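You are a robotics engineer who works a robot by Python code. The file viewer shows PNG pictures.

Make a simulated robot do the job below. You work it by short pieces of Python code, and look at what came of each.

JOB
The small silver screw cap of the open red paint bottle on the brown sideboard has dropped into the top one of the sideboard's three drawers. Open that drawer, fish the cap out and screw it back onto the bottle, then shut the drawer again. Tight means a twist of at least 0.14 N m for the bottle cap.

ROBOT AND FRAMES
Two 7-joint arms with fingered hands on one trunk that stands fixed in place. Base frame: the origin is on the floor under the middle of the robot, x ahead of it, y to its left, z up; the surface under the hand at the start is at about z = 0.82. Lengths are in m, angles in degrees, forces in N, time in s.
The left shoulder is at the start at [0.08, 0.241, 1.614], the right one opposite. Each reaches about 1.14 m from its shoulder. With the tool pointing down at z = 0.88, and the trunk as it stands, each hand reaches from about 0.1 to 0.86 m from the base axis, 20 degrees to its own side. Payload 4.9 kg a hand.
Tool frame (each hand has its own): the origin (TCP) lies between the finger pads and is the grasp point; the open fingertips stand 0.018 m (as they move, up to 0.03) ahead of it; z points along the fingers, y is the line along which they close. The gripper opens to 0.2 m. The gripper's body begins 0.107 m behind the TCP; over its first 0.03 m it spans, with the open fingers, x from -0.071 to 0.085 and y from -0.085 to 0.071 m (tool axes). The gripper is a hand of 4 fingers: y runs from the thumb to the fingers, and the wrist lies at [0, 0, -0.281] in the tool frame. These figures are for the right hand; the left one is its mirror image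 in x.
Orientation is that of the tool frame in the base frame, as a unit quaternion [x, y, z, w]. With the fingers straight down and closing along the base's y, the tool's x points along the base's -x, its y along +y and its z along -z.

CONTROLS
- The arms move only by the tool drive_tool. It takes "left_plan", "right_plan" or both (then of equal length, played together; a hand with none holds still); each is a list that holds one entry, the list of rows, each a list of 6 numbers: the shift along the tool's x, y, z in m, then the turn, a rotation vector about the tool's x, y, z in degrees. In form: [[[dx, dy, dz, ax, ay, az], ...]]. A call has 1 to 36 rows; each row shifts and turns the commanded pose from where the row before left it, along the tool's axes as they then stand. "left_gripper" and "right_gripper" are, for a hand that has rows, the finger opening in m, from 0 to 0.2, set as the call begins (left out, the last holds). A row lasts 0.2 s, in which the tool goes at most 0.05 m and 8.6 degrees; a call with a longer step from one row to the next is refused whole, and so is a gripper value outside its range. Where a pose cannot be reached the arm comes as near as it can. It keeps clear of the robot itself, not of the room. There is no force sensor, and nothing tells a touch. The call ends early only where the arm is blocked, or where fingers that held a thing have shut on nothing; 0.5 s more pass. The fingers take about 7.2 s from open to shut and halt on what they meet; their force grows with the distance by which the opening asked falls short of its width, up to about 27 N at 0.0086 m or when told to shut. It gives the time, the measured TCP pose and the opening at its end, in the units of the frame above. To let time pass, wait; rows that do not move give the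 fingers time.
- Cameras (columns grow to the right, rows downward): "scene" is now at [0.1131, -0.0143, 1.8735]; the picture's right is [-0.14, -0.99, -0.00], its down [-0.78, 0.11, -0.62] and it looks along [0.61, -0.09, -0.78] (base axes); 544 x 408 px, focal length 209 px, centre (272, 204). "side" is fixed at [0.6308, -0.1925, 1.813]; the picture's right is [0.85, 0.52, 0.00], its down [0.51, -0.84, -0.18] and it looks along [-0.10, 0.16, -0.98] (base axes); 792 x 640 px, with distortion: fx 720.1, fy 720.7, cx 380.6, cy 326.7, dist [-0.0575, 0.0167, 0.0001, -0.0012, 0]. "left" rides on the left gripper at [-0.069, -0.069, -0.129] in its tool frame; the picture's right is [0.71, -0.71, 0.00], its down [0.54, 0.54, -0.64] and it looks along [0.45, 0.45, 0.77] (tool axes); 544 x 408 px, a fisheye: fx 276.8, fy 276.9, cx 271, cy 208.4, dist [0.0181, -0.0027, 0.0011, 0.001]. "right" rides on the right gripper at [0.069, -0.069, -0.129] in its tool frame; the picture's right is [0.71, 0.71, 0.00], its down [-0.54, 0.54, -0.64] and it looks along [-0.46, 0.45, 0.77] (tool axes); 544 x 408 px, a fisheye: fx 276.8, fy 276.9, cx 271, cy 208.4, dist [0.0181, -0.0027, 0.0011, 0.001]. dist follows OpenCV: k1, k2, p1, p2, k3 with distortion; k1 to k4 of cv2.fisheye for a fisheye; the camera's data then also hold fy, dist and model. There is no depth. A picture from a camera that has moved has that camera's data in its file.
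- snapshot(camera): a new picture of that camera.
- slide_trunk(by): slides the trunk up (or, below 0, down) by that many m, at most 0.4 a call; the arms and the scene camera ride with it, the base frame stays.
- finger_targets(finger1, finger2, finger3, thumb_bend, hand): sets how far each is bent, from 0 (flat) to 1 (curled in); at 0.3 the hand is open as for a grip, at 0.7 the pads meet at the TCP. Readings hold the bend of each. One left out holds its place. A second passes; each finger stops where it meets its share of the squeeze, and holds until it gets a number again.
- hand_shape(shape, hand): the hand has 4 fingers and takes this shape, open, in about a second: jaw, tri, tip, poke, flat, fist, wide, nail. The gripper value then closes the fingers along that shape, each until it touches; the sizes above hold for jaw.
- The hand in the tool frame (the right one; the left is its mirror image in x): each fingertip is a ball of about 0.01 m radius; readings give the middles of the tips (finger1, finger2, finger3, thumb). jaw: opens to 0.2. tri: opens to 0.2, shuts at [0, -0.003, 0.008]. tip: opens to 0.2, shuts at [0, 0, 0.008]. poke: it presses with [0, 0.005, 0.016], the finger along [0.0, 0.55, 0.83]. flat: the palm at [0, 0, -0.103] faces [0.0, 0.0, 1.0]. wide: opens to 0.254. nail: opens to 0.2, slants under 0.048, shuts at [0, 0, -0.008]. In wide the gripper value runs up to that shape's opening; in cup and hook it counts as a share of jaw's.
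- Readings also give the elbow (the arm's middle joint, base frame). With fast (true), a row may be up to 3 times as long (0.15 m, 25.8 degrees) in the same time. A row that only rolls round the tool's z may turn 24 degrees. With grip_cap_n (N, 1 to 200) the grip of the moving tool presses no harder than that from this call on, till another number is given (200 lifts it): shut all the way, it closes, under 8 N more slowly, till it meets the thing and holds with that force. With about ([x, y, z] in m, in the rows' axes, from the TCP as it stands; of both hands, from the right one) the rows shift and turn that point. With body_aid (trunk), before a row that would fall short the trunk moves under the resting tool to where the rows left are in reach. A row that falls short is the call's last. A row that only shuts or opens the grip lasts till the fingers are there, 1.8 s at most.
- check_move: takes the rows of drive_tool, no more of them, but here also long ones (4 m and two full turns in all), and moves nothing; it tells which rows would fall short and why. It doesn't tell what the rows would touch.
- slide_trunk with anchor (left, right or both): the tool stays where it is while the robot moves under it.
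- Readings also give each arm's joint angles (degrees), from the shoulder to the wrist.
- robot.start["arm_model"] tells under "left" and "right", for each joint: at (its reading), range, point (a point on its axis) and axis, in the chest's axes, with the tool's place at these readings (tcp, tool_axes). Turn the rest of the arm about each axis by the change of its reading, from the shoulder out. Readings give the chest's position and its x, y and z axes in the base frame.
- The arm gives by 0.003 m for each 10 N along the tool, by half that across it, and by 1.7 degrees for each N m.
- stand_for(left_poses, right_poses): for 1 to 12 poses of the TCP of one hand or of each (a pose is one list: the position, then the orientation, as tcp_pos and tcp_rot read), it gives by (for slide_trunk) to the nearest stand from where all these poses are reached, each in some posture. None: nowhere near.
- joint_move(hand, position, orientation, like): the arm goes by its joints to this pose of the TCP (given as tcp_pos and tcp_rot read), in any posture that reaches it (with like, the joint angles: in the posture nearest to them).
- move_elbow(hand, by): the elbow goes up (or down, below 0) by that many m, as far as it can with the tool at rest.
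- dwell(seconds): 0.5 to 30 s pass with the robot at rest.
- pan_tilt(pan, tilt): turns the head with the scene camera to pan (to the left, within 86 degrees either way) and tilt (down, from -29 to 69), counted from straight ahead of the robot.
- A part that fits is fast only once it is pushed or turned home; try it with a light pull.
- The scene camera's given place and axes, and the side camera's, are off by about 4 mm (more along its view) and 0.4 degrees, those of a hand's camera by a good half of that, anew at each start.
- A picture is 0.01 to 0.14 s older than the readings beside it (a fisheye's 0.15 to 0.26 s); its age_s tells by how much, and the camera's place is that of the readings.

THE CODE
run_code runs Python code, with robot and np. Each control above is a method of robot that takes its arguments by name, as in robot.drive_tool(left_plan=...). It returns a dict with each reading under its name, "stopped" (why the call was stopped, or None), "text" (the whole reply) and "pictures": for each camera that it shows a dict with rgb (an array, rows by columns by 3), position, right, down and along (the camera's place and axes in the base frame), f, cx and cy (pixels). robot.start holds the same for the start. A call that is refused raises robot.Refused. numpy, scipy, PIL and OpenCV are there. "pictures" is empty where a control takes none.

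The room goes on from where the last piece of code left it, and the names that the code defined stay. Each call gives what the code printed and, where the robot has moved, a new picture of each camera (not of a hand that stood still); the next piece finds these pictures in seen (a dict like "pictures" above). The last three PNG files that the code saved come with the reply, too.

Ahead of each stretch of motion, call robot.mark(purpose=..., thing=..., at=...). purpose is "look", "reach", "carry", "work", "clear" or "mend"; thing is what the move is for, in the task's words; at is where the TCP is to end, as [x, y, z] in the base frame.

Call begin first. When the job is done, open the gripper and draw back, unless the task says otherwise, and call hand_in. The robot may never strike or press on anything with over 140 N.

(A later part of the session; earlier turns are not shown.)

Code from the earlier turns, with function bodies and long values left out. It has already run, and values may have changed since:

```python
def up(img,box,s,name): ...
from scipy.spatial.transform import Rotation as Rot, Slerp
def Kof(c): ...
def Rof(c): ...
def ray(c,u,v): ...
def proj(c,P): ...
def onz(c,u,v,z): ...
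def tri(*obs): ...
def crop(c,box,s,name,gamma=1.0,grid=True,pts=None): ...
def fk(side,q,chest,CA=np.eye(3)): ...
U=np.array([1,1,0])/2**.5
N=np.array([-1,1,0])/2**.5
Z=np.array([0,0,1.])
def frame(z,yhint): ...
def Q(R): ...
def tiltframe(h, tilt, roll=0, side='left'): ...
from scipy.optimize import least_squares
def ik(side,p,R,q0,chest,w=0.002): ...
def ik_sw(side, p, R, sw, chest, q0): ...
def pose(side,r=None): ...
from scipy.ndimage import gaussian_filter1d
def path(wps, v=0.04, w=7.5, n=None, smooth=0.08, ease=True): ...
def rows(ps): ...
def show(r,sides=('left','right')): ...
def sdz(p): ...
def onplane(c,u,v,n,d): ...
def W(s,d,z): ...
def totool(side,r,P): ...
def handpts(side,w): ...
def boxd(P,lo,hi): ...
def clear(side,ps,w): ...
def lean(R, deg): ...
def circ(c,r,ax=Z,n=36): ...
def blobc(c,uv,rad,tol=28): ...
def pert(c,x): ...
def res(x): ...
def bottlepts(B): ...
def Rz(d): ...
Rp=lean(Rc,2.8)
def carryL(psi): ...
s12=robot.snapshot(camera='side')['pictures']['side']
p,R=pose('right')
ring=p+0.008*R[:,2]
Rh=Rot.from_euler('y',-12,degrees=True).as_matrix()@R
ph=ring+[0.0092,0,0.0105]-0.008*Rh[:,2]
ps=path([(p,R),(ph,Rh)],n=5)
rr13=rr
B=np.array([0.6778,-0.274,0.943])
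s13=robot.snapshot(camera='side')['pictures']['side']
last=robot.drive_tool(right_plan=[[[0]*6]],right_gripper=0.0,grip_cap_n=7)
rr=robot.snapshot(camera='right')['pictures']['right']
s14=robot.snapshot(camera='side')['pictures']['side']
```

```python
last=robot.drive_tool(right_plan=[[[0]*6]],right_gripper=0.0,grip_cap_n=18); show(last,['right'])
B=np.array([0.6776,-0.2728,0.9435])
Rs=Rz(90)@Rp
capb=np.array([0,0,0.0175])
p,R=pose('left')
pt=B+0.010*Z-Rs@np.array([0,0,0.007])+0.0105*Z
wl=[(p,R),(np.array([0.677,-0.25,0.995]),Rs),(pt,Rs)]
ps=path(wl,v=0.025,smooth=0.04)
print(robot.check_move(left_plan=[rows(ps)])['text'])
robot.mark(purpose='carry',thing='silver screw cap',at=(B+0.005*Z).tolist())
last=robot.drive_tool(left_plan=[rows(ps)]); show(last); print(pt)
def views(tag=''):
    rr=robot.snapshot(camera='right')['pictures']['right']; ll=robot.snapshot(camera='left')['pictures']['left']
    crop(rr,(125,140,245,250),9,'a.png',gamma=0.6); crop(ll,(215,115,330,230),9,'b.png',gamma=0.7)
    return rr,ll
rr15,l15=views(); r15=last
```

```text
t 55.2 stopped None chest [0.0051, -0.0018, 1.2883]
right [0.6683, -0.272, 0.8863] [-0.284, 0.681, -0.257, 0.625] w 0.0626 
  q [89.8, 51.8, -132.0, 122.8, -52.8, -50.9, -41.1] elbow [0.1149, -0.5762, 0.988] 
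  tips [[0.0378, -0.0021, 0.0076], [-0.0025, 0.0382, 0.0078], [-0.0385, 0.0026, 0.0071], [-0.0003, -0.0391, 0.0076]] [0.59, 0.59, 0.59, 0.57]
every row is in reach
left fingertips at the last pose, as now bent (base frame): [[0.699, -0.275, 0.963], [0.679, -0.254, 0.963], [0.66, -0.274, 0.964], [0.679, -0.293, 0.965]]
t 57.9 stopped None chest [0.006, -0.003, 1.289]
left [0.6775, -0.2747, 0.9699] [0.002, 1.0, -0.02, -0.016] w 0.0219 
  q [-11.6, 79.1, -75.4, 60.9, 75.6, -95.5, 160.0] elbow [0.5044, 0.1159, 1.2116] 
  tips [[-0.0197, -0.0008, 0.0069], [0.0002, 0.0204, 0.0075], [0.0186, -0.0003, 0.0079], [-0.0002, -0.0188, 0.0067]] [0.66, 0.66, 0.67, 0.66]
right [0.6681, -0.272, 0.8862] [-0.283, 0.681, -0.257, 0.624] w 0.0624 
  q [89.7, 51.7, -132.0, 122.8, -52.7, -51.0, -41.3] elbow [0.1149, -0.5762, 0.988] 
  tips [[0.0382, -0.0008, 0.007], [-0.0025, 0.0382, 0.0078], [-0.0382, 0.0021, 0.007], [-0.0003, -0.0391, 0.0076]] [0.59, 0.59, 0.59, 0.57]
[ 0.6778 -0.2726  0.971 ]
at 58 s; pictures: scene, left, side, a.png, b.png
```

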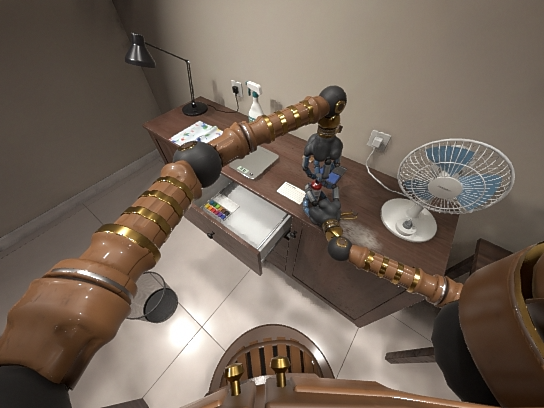

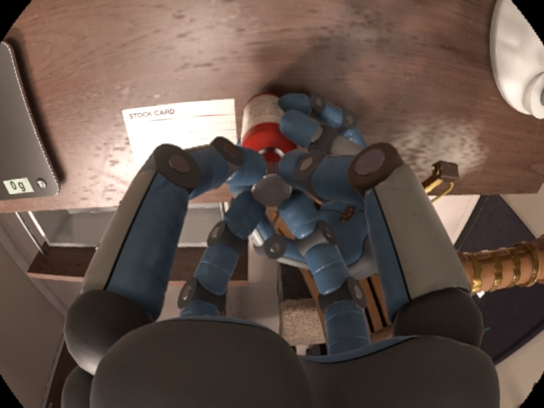

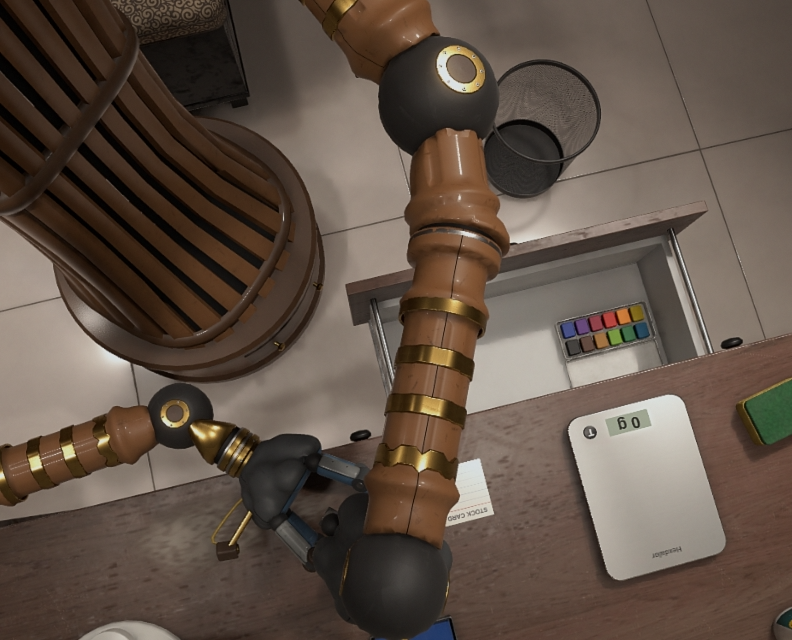

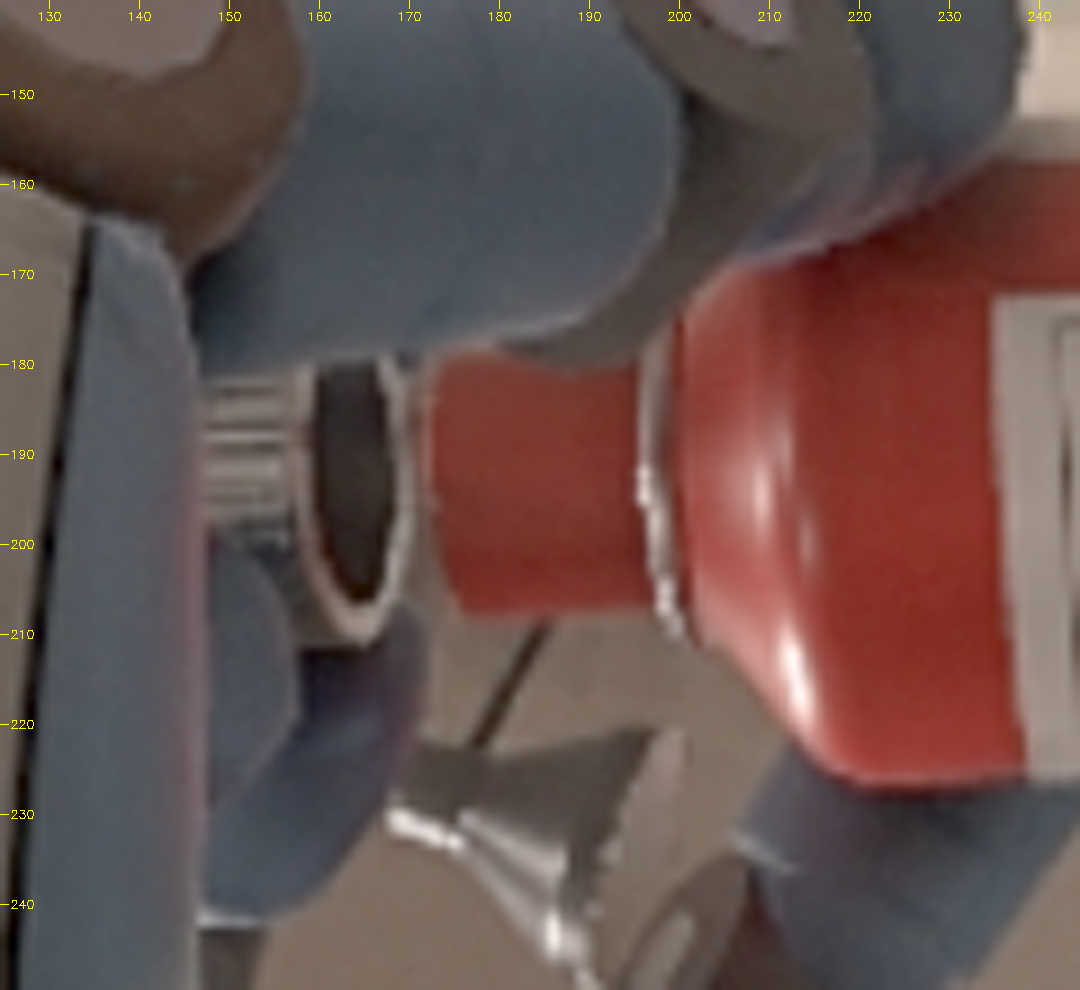

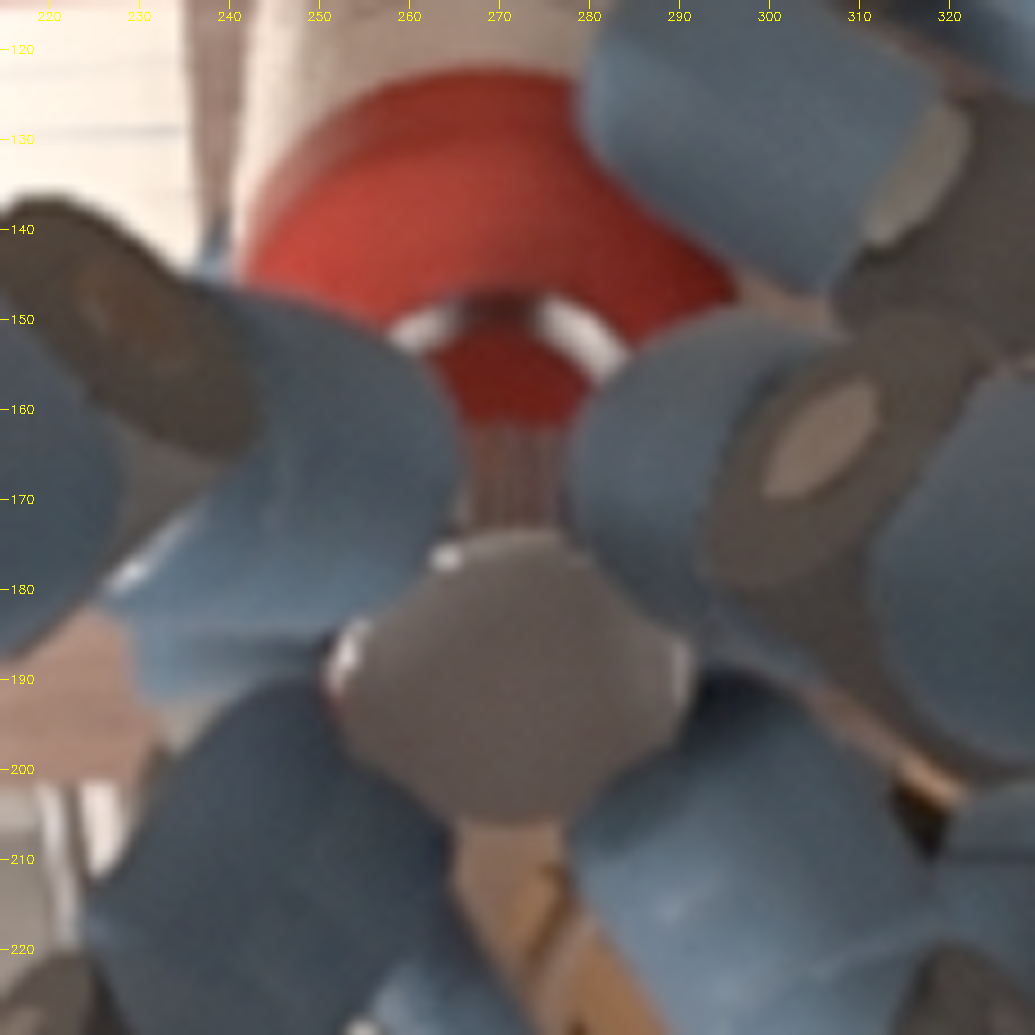

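```python
def cdist(c,C,r,ax,uvs):
    P=proj(c,circ(C,r,ax,720)); return np.array([np.linalg.norm(P-uv,axis=1).min() for uv in uvs])
def axv(a,b): v=np.array([a,b,1.]); return v/np.linalg.norm(v)
# right camera: cap rim (inner and outer edge)
inner=[(159.6,181),(159.3,188),(159.8,196),(161.3,202.5),(164.3,206.8),(167,202),(168.2,194),(167.8,186),(166.6,180.5)]
outer=[(157.3,182),(157,190),(157.8,199),(160.5,207.5),(164.5,211.3),(168.6,206),(170.3,197),(170.3,188),(169,181)]
vd=B-rr15['position']; vd[2]=0; vd/=np.linalg.norm(vd); lat=np.cross(Z,vd)
def f(x):
    C=B+lat*x[0]+Z*x[1]; ax=axv(x[2],x[3]); return np.r_[cdist(rr15,C,x[4],ax,inner),cdist(rr15,C,0.0119,ax,outer)]
o=least_squares(f,[0,0.009,0,0,0.009],x_scale=[.001,.001,.02,.02,.001],diff_step=None); print('cap rim',o.x,np.degrees(o.x[2:4]),o.cost)
capR=B+lat*o.x[0]+Z*o.x[1]; axR=axv(*o.x[2:4])
neck=[(172.6,182),(172,190),(172.8,199),(174.3,205),(176.5,207.8)]
o2=least_squares(lambda x:cdist(rr15,B+lat*x[0]+Z*x[1],0.0093,Z,neck),[0,0.001],x_scale=.001); print('neck',o2.x,lat)
neckR=B+lat*o2.x[0]+Z*o2.x[1]
crop(rr15,(125,140,245,250),9,'a.png',gamma=0.6,pts=proj(rr15,np.r_[circ(capR,0.0119,axR),bottlepts(neckR)]))
# left camera
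p,R=pose('left'); ctop=onz(l15,271.3,189.8,(p+R@[0,0,0.004])[2])
ringp=[(258,151.8),(262,148.7),(270,146.8),(277,147.8),(281,150.3),(284.3,154)]
zr=ctop[2]-0.0135-(capR-neckR)[2]-0.0152
o3=least_squares(lambda x:cdist(l15,np.array([x[0],x[1],zr]),0.012,Z,ringp),B[:2],x_scale=.001); print('ring',o3.x,'cap top',ctop,'diff',o3.x-ctop[:2])
crop(l15,(215,85,330,215),8,'b.png',gamma=0.7,pts=proj(l15,np.r_[circ(ctop,0.0119),bottlepts(np.r_[o3.x,zr+0.0157])]))
crop(rr15,(130,90,390,270),4.5,'c.png',pts=proj(rr15,bottlepts(neckR)))
```

```text
cap rim [-0.0002  0.0091  0.0441  0.0078  0.0089] [2.524  0.4497] 1.3127090396310015
neck [0.0009 0.0011] [-0.583   0.8125  0.    ]
ring [ 0.6757 -0.2731] cap top [ 0.6779 -0.2741  0.9659] diff [-0.0022  0.001 ]
at 58 s; pictures: a.png, b.png, c.png
```

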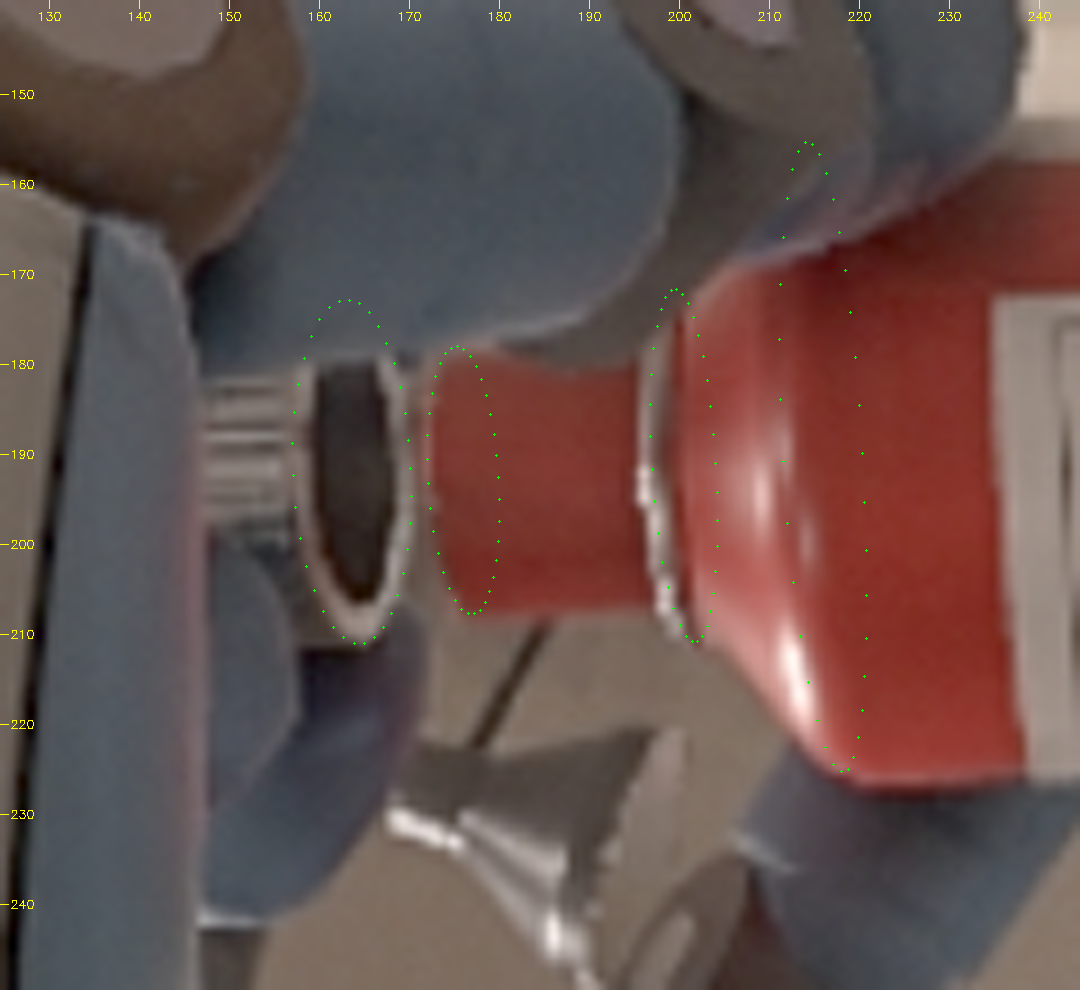

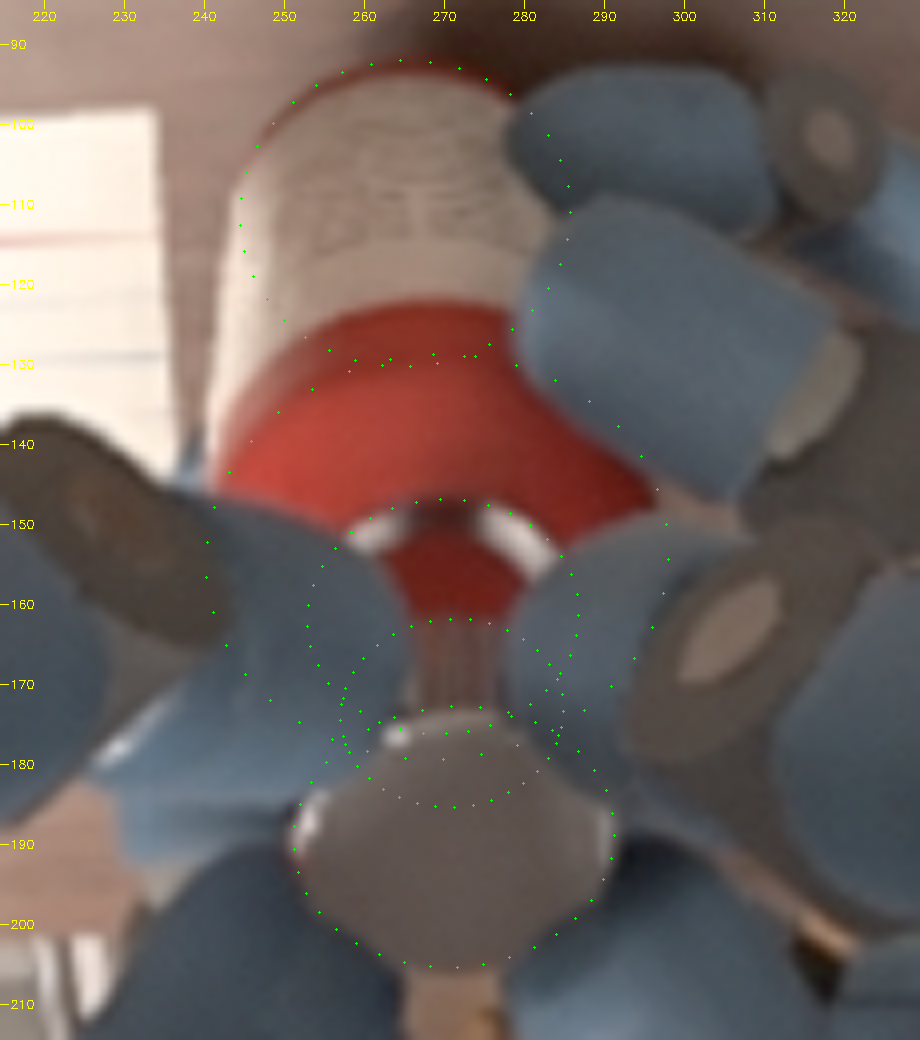

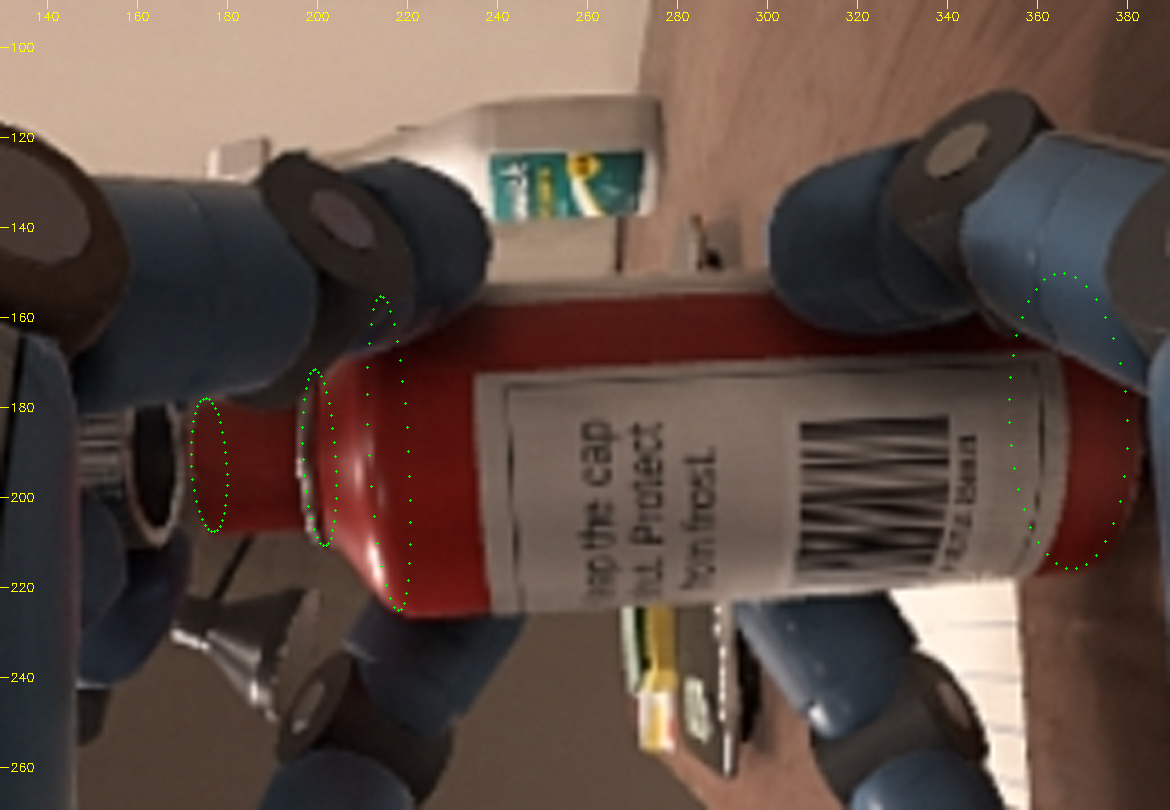

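```python
p,R=pose('left'); cb=p+R@capb
Rv=frame(-Z,R[:,1])
pt=cb+[-0.001,0.0007,-0.0068]-Rv@capb
ps=path([(p,R),(pt,Rv)],n=4,ease=False)
last=robot.drive_tool(left_plan=[rows(ps)]); show(last,['left'])
rr16,l16=views(); r16=last
crop(rr16,(125,140,245,250),9,'a.png',gamma=0.6,pts=proj(rr15,np.r_[circ(neckR+0.0012*Z,0.0119)]))
```

```text
t 59.1 stopped None chest [0.0059, -0.0031, 1.289]
left [0.6769, -0.2741, 0.9646] [0.002, 1.0, 0.0, -0.001] w 0.0219 
  q [-12.5, 79.3, -76.6, 60.7, 73.9, -95.9, 160.9] elbow [0.5054, 0.1063, 1.216] 
  tips [[-0.0197, -0.0008, 0.0069], [0.0002, 0.0204, 0.0075], [0.0186, -0.0003, 0.0079], [-0.0002, -0.0188, 0.0067]] [0.66, 0.66, 0.67, 0.66]
at 59 s; pictures: scene, left, side, b.png, a.png
```

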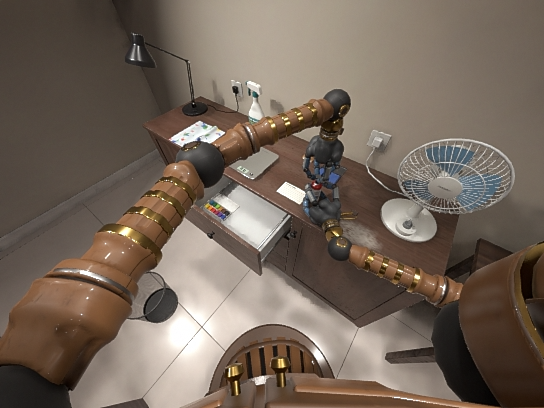

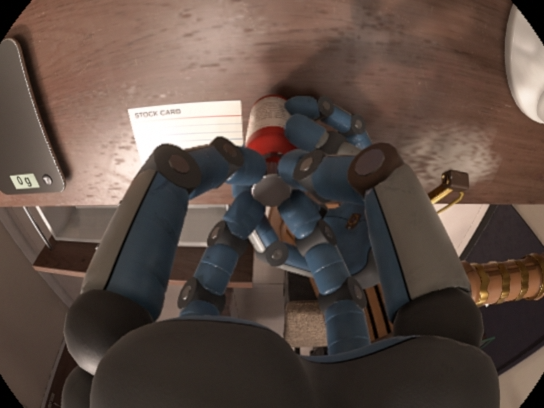

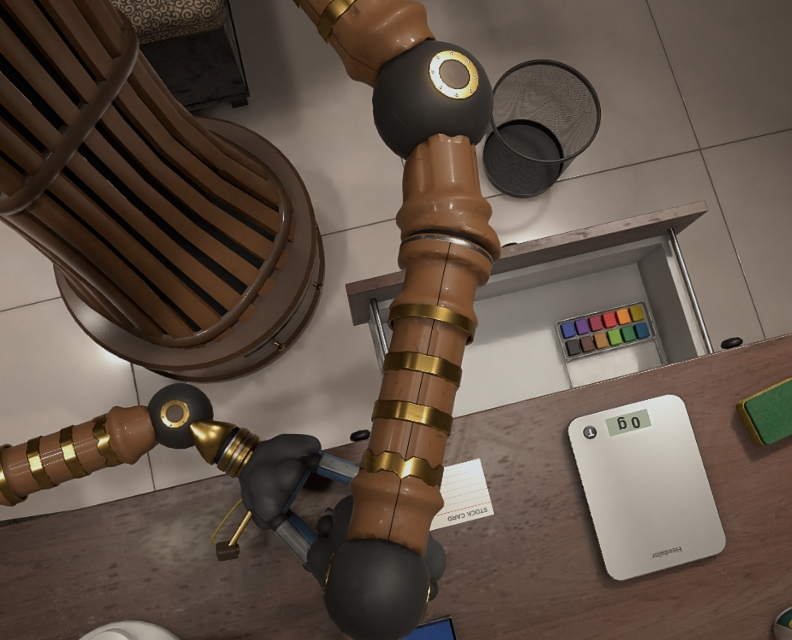

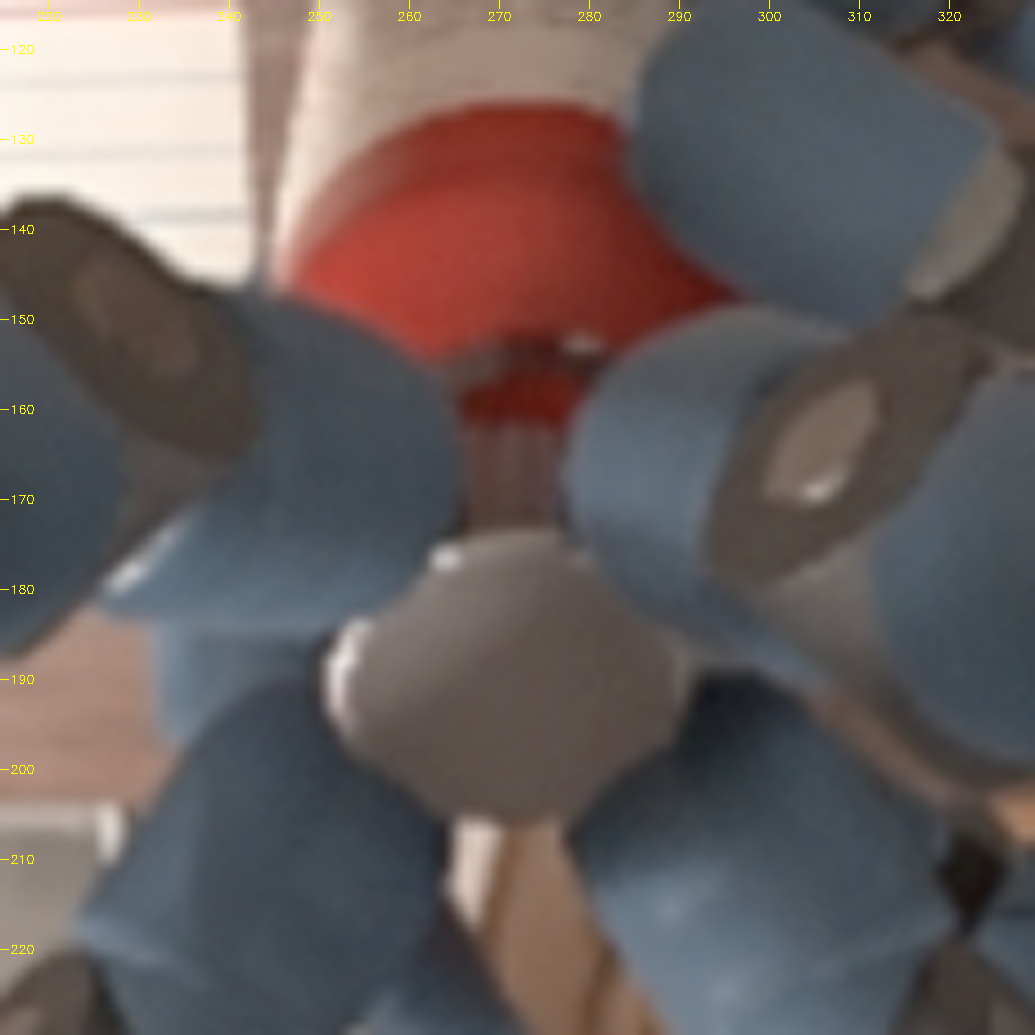

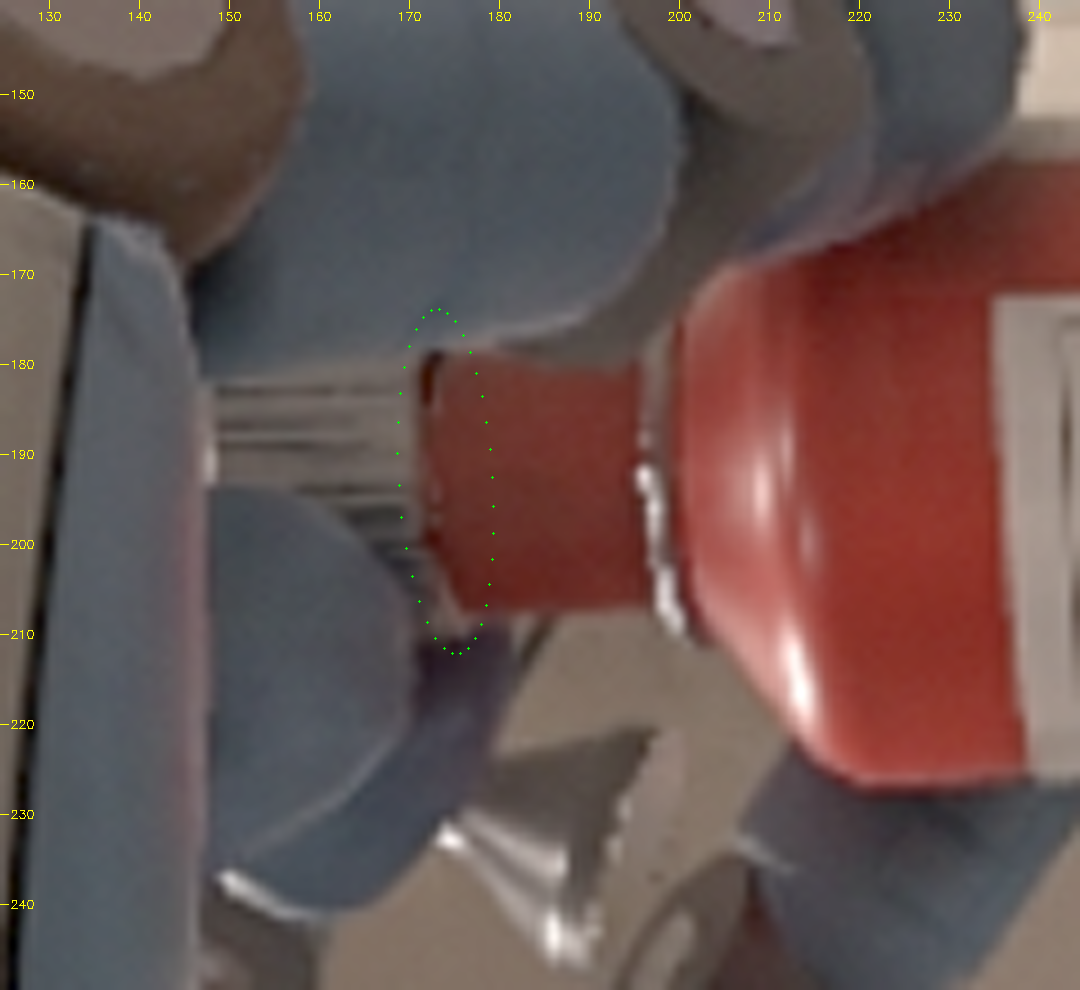

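```python
from scipy.ndimage import map_coordinates
def rededge(c,cen,angs,r0,r1):
    im=c['rgb'].astype(float); red=(im[...,0]-im[...,1])/(im[...,0]+im[...,1]+5); g=im[...,1]; out=[]
    for a in np.radians(angs):
        r=np.linspace(r0,r1,200); u=cen[0]+r*np.sin(a); v=cen[1]-r*np.cos(a)
        s=gaussian_filter1d(map_coordinates(g,[v,u],order=1),6); i=np.argmax(np.gradient(s)); out.append((u[i],v[i]))
    return np.array(out)
def offs(l,r,gap,cen):
    p,R=pose('left',r); ct=onz(l,271.2,189.8,(p+R@[0,0,0.004])[2]); E=rededge(l,cen,np.arange(-60,22,5),16,33)
    zl=ct[2]-0.0135-gap-0.0375
    o=least_squares(lambda x:cdist(l,np.array([x[0],x[1],zl]),0.0217,Z,E),B[:2],x_scale=.001,loss='soft_l1'); return o.x-ct[:2],o.cost,E,np.r_[o.x,zl]
a=offs(l15,r15,0.008,(268,147)); b=offs(l16,r16,0.001,(272,151)); print(a[:2],b[:2],'lateral',a[0]@-U[:2],b[0]@-U[:2],'radial',a[0]@N[:2],b[0]@N[:2])
crop(l16,(215,85,330,215),8,'b.png',gamma=0.7,pts=np.r_[b[2],proj(l16,np.r_[circ(b[3],0.0217),circ(b[3]+0.0223*Z,0.012),circ(b[3]-0.085*Z,0.0217)])])
```

```text
(array([-0.002 ,  0.0014]), np.float64(0.17941163277589234)) (array([-0.0029,  0.0013]), np.float64(0.10805635022959348)) lateral 0.0004339671142364351 0.0011807817685280868 radial 0.0023865817332254877 0.002961862154519977
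at 59 s; pictures: b.png
```

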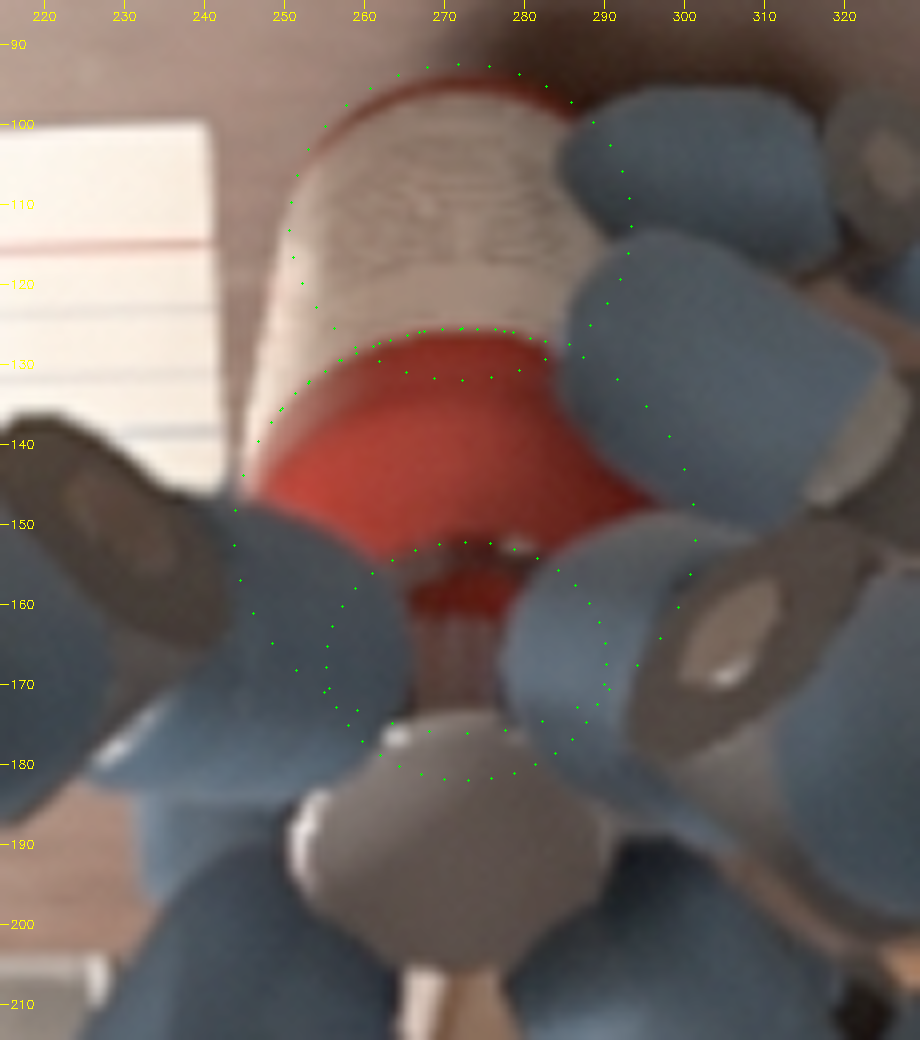

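```python
p,R=pose('left')
d=R.T@np.array([-0.002,0.0001,0])
rw=[np.r_[d,0,0,0].tolist(),[0,0,0.0005,0,0,0]]+[[0,0,0.0019,0,0,0]]*5
last=robot.drive_tool(left_plan=[rw]); show(last)
rr17,l17=views(); r17=last
crop(rr17,(125,140,245,250),9,'a.png',gamma=0.6,pts=proj(rr15,np.r_[circ(neckR-0.009*Z,0.0119)]))
```

```text
t 60.9 stopped None chest [0.0058, -0.003, 1.289]
left [0.6754, -0.2741, 0.954] [0.002, 1.0, 0.0, -0.001] w 0.022 
  q [-12.3, 78.4, -76.7, 61.1, 73.4, -95.5, 161.1] elbow [0.5014, 0.1082, 1.2093] 
  tips [[-0.019, -0.0014, 0.0079], [0.0002, 0.0204, 0.0075], [0.0186, -0.0003, 0.0079], [-0.0002, -0.0188, 0.0067]] [0.66, 0.66, 0.67, 0.66]
right [0.6682, -0.272, 0.8863] [-0.283, 0.681, -0.257, 0.624] w 0.0624 
  q [89.7, 51.8, -132.0, 122.9, -52.6, -51.0, -41.3] elbow [0.1147, -0.5762, 0.9919] 
  tips [[0.0382, -0.0008, 0.007], [-0.0025, 0.0382, 0.0078], [-0.0382, 0.0021, 0.007], [-0.0003, -0.0391, 0.0076]] [0.59, 0.59, 0.59, 0.57]
at 61 s; pictures: scene, left, side, b.png, a.png
```

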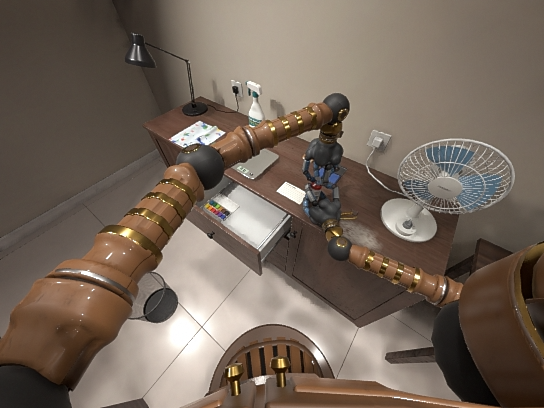

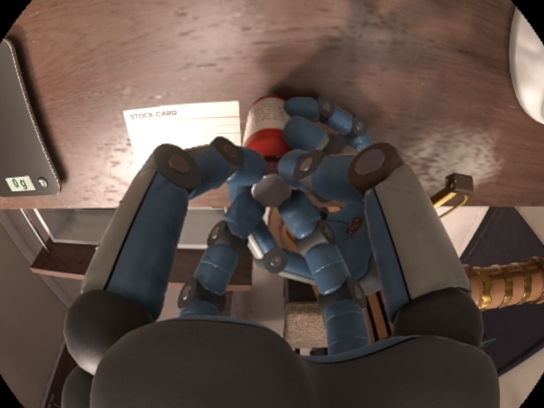

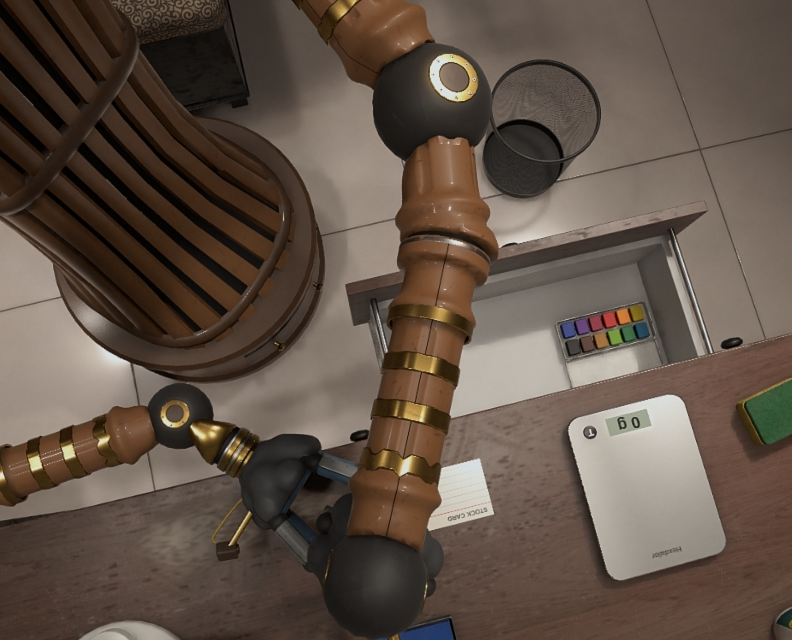

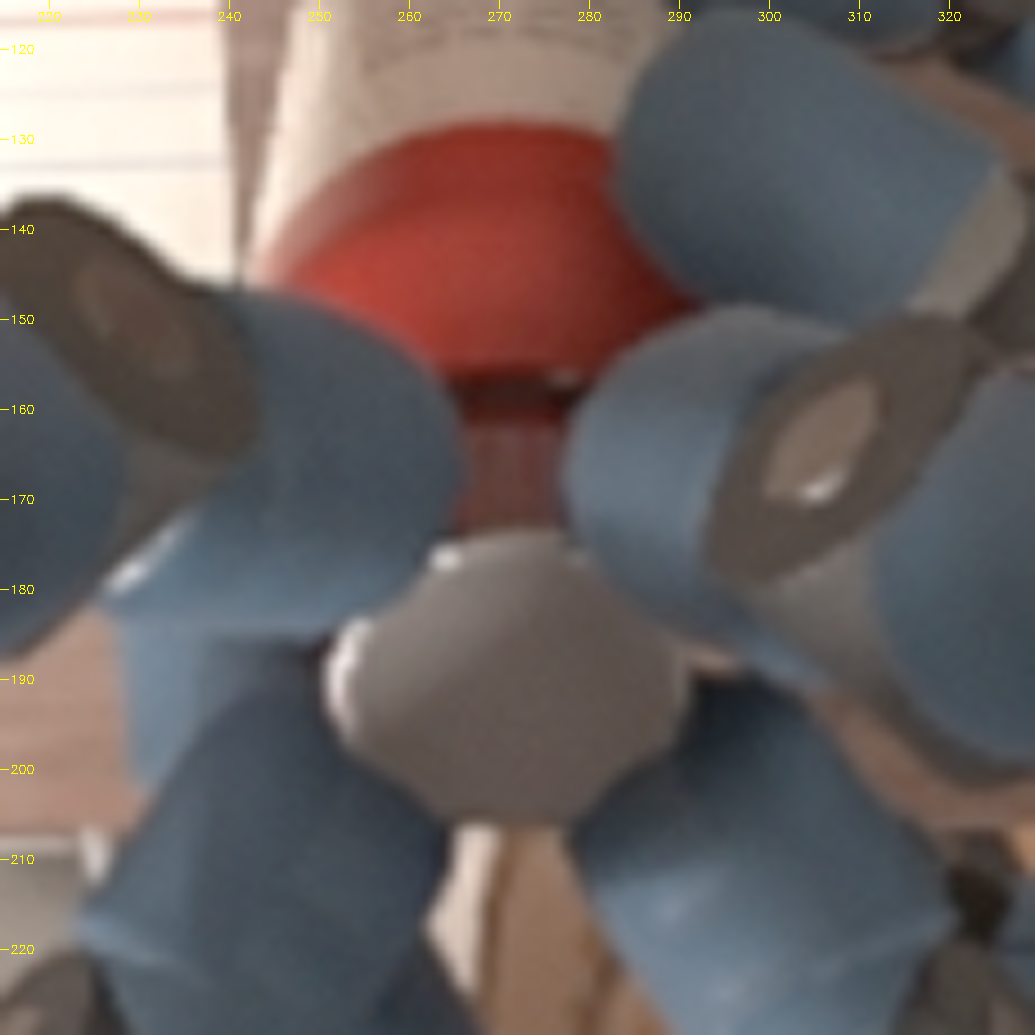

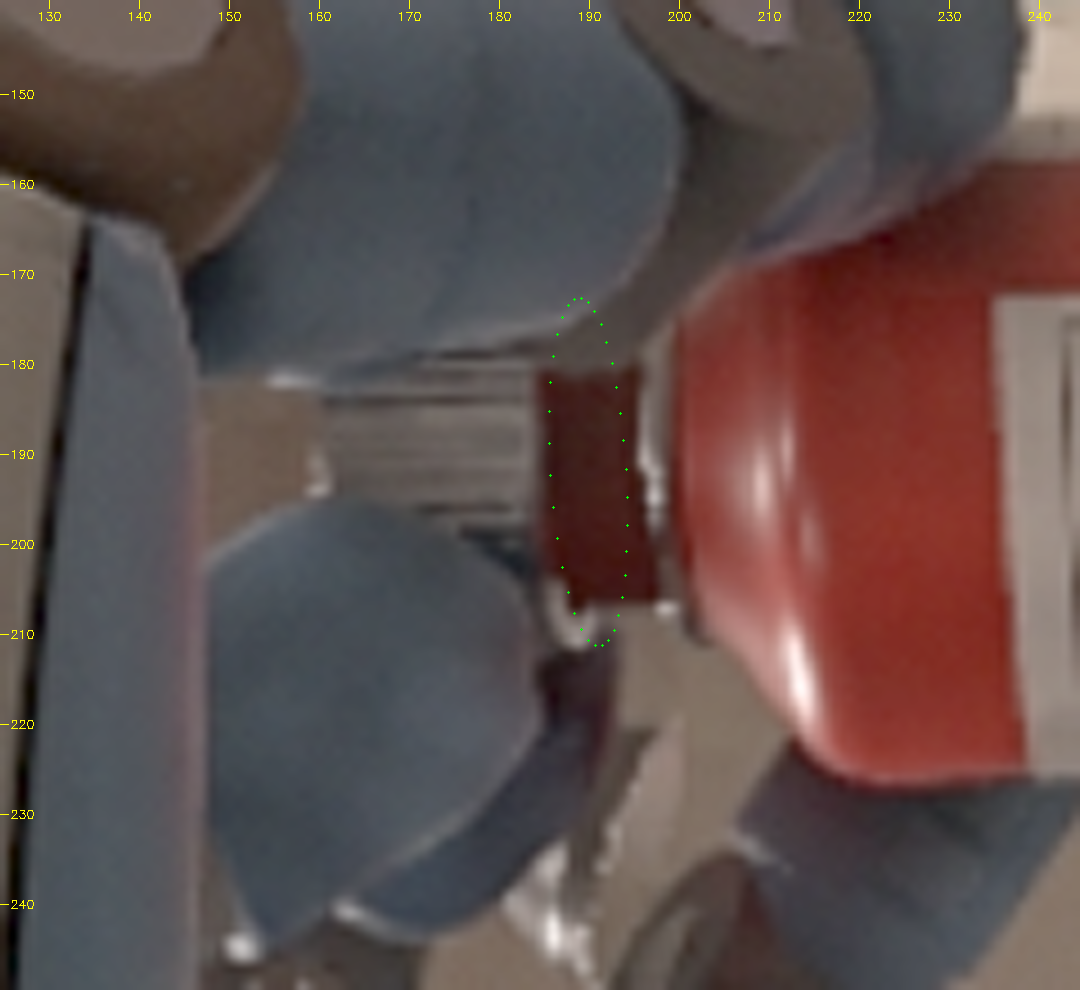

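```python
def gap(rr,v0=184,v1=192):
    im=rr['rgb'].astype(float)[v0:v1].mean(0); red=(im[:,0]-im[:,1])/(im[:,0]+im[:,1]+5)
    return {u:round(red[u],2) for u in range(180,202)}
print(gap(rr17))
last=robot.drive_tool(left_plan=[[[0,0,0.00125,0,0,0]]*2]); show(last)
rr18,l18=views(); r18=last; print(gap(rr18))
```

```text
{180: np.float64(0.05), 181: np.float64(0.06), 182: np.float64(0.06), 183: np.float64(0.07), 184: np.float64(0.13), 185: np.float64(0.31), 186: np.float64(0.51), 187: np.float64(0.49), 188: np.float64(0.46), 189: np.float64(0.44), 190: np.float64(0.46), 191: np.float64(0.44), 192: np.float64(0.44), 193: np.float64(0.45), 194: np.float64(0.5), 195: np.float64(0.34), 196: np.float64(0.08), 197: np.float64(0.08), 198: np.float64(0.14), 199: np.float64(0.34), 200: np.float64(0.56), 201: np.float64(0.49)}
t 61.8 stopped None chest [0.0041, -0.0028, 1.2887]
left [0.6745, -0.2736, 0.9527] [0.002, 1.0, -0.001, 0.0] w 0.022 
  q [-12.1, 78.8, -77.6, 61.3, 74.2, -94.8, 161.2] elbow [0.5027, 0.1101, 1.2109] 
  tips [[-0.019, -0.0014, 0.0079], [0.0002, 0.0204, 0.0075], [0.0188, 0.0003, 0.0071], [-0.0002, -0.0188, 0.0067]] [0.67, 0.66, 0.67, 0.66]
right [0.6693, -0.273, 0.886] [-0.283, 0.682, -0.257, 0.624] w 0.0624 
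  q [90.1, 51.3, -131.8, 122.9, -52.4, -50.6, -41.9] elbow [0.112, -0.5763, 0.9868] 
  tips [[0.0382, -0.0008, 0.007], [-0.0025, 0.0382, 0.0078], [-0.0382, 0.0021, 0.007], [-0.0003, -0.0391, 0.0076]] [0.59, 0.59, 0.59, 0.57]
{180: np.float64(0.06), 181: np.float64(0.06), 182: np.float64(0.06), 183: np.float64(0.07), 184: np.float64(0.07), 185: np.float64(0.12), 186: np.float64(0.21), 187: np.float64(0.4), 188: np.float64(0.5), 189: np.float64(0.45), 190: np.float64(0.45), 191: np.float64(0.47), 192: np.float64(0.49), 193: np.float64(0.46), 194: np.float64(0.49), 195: np.float64(0.33), 196: np.float64(0.08), 197: np.float64(0.06), 198: np.float64(0.11), 199: np.float64(0.31), 200: np.float64(0.53), 201: np.float64(0.49)}
at 62 s; pictures: scene, side, a.png, b.png
```

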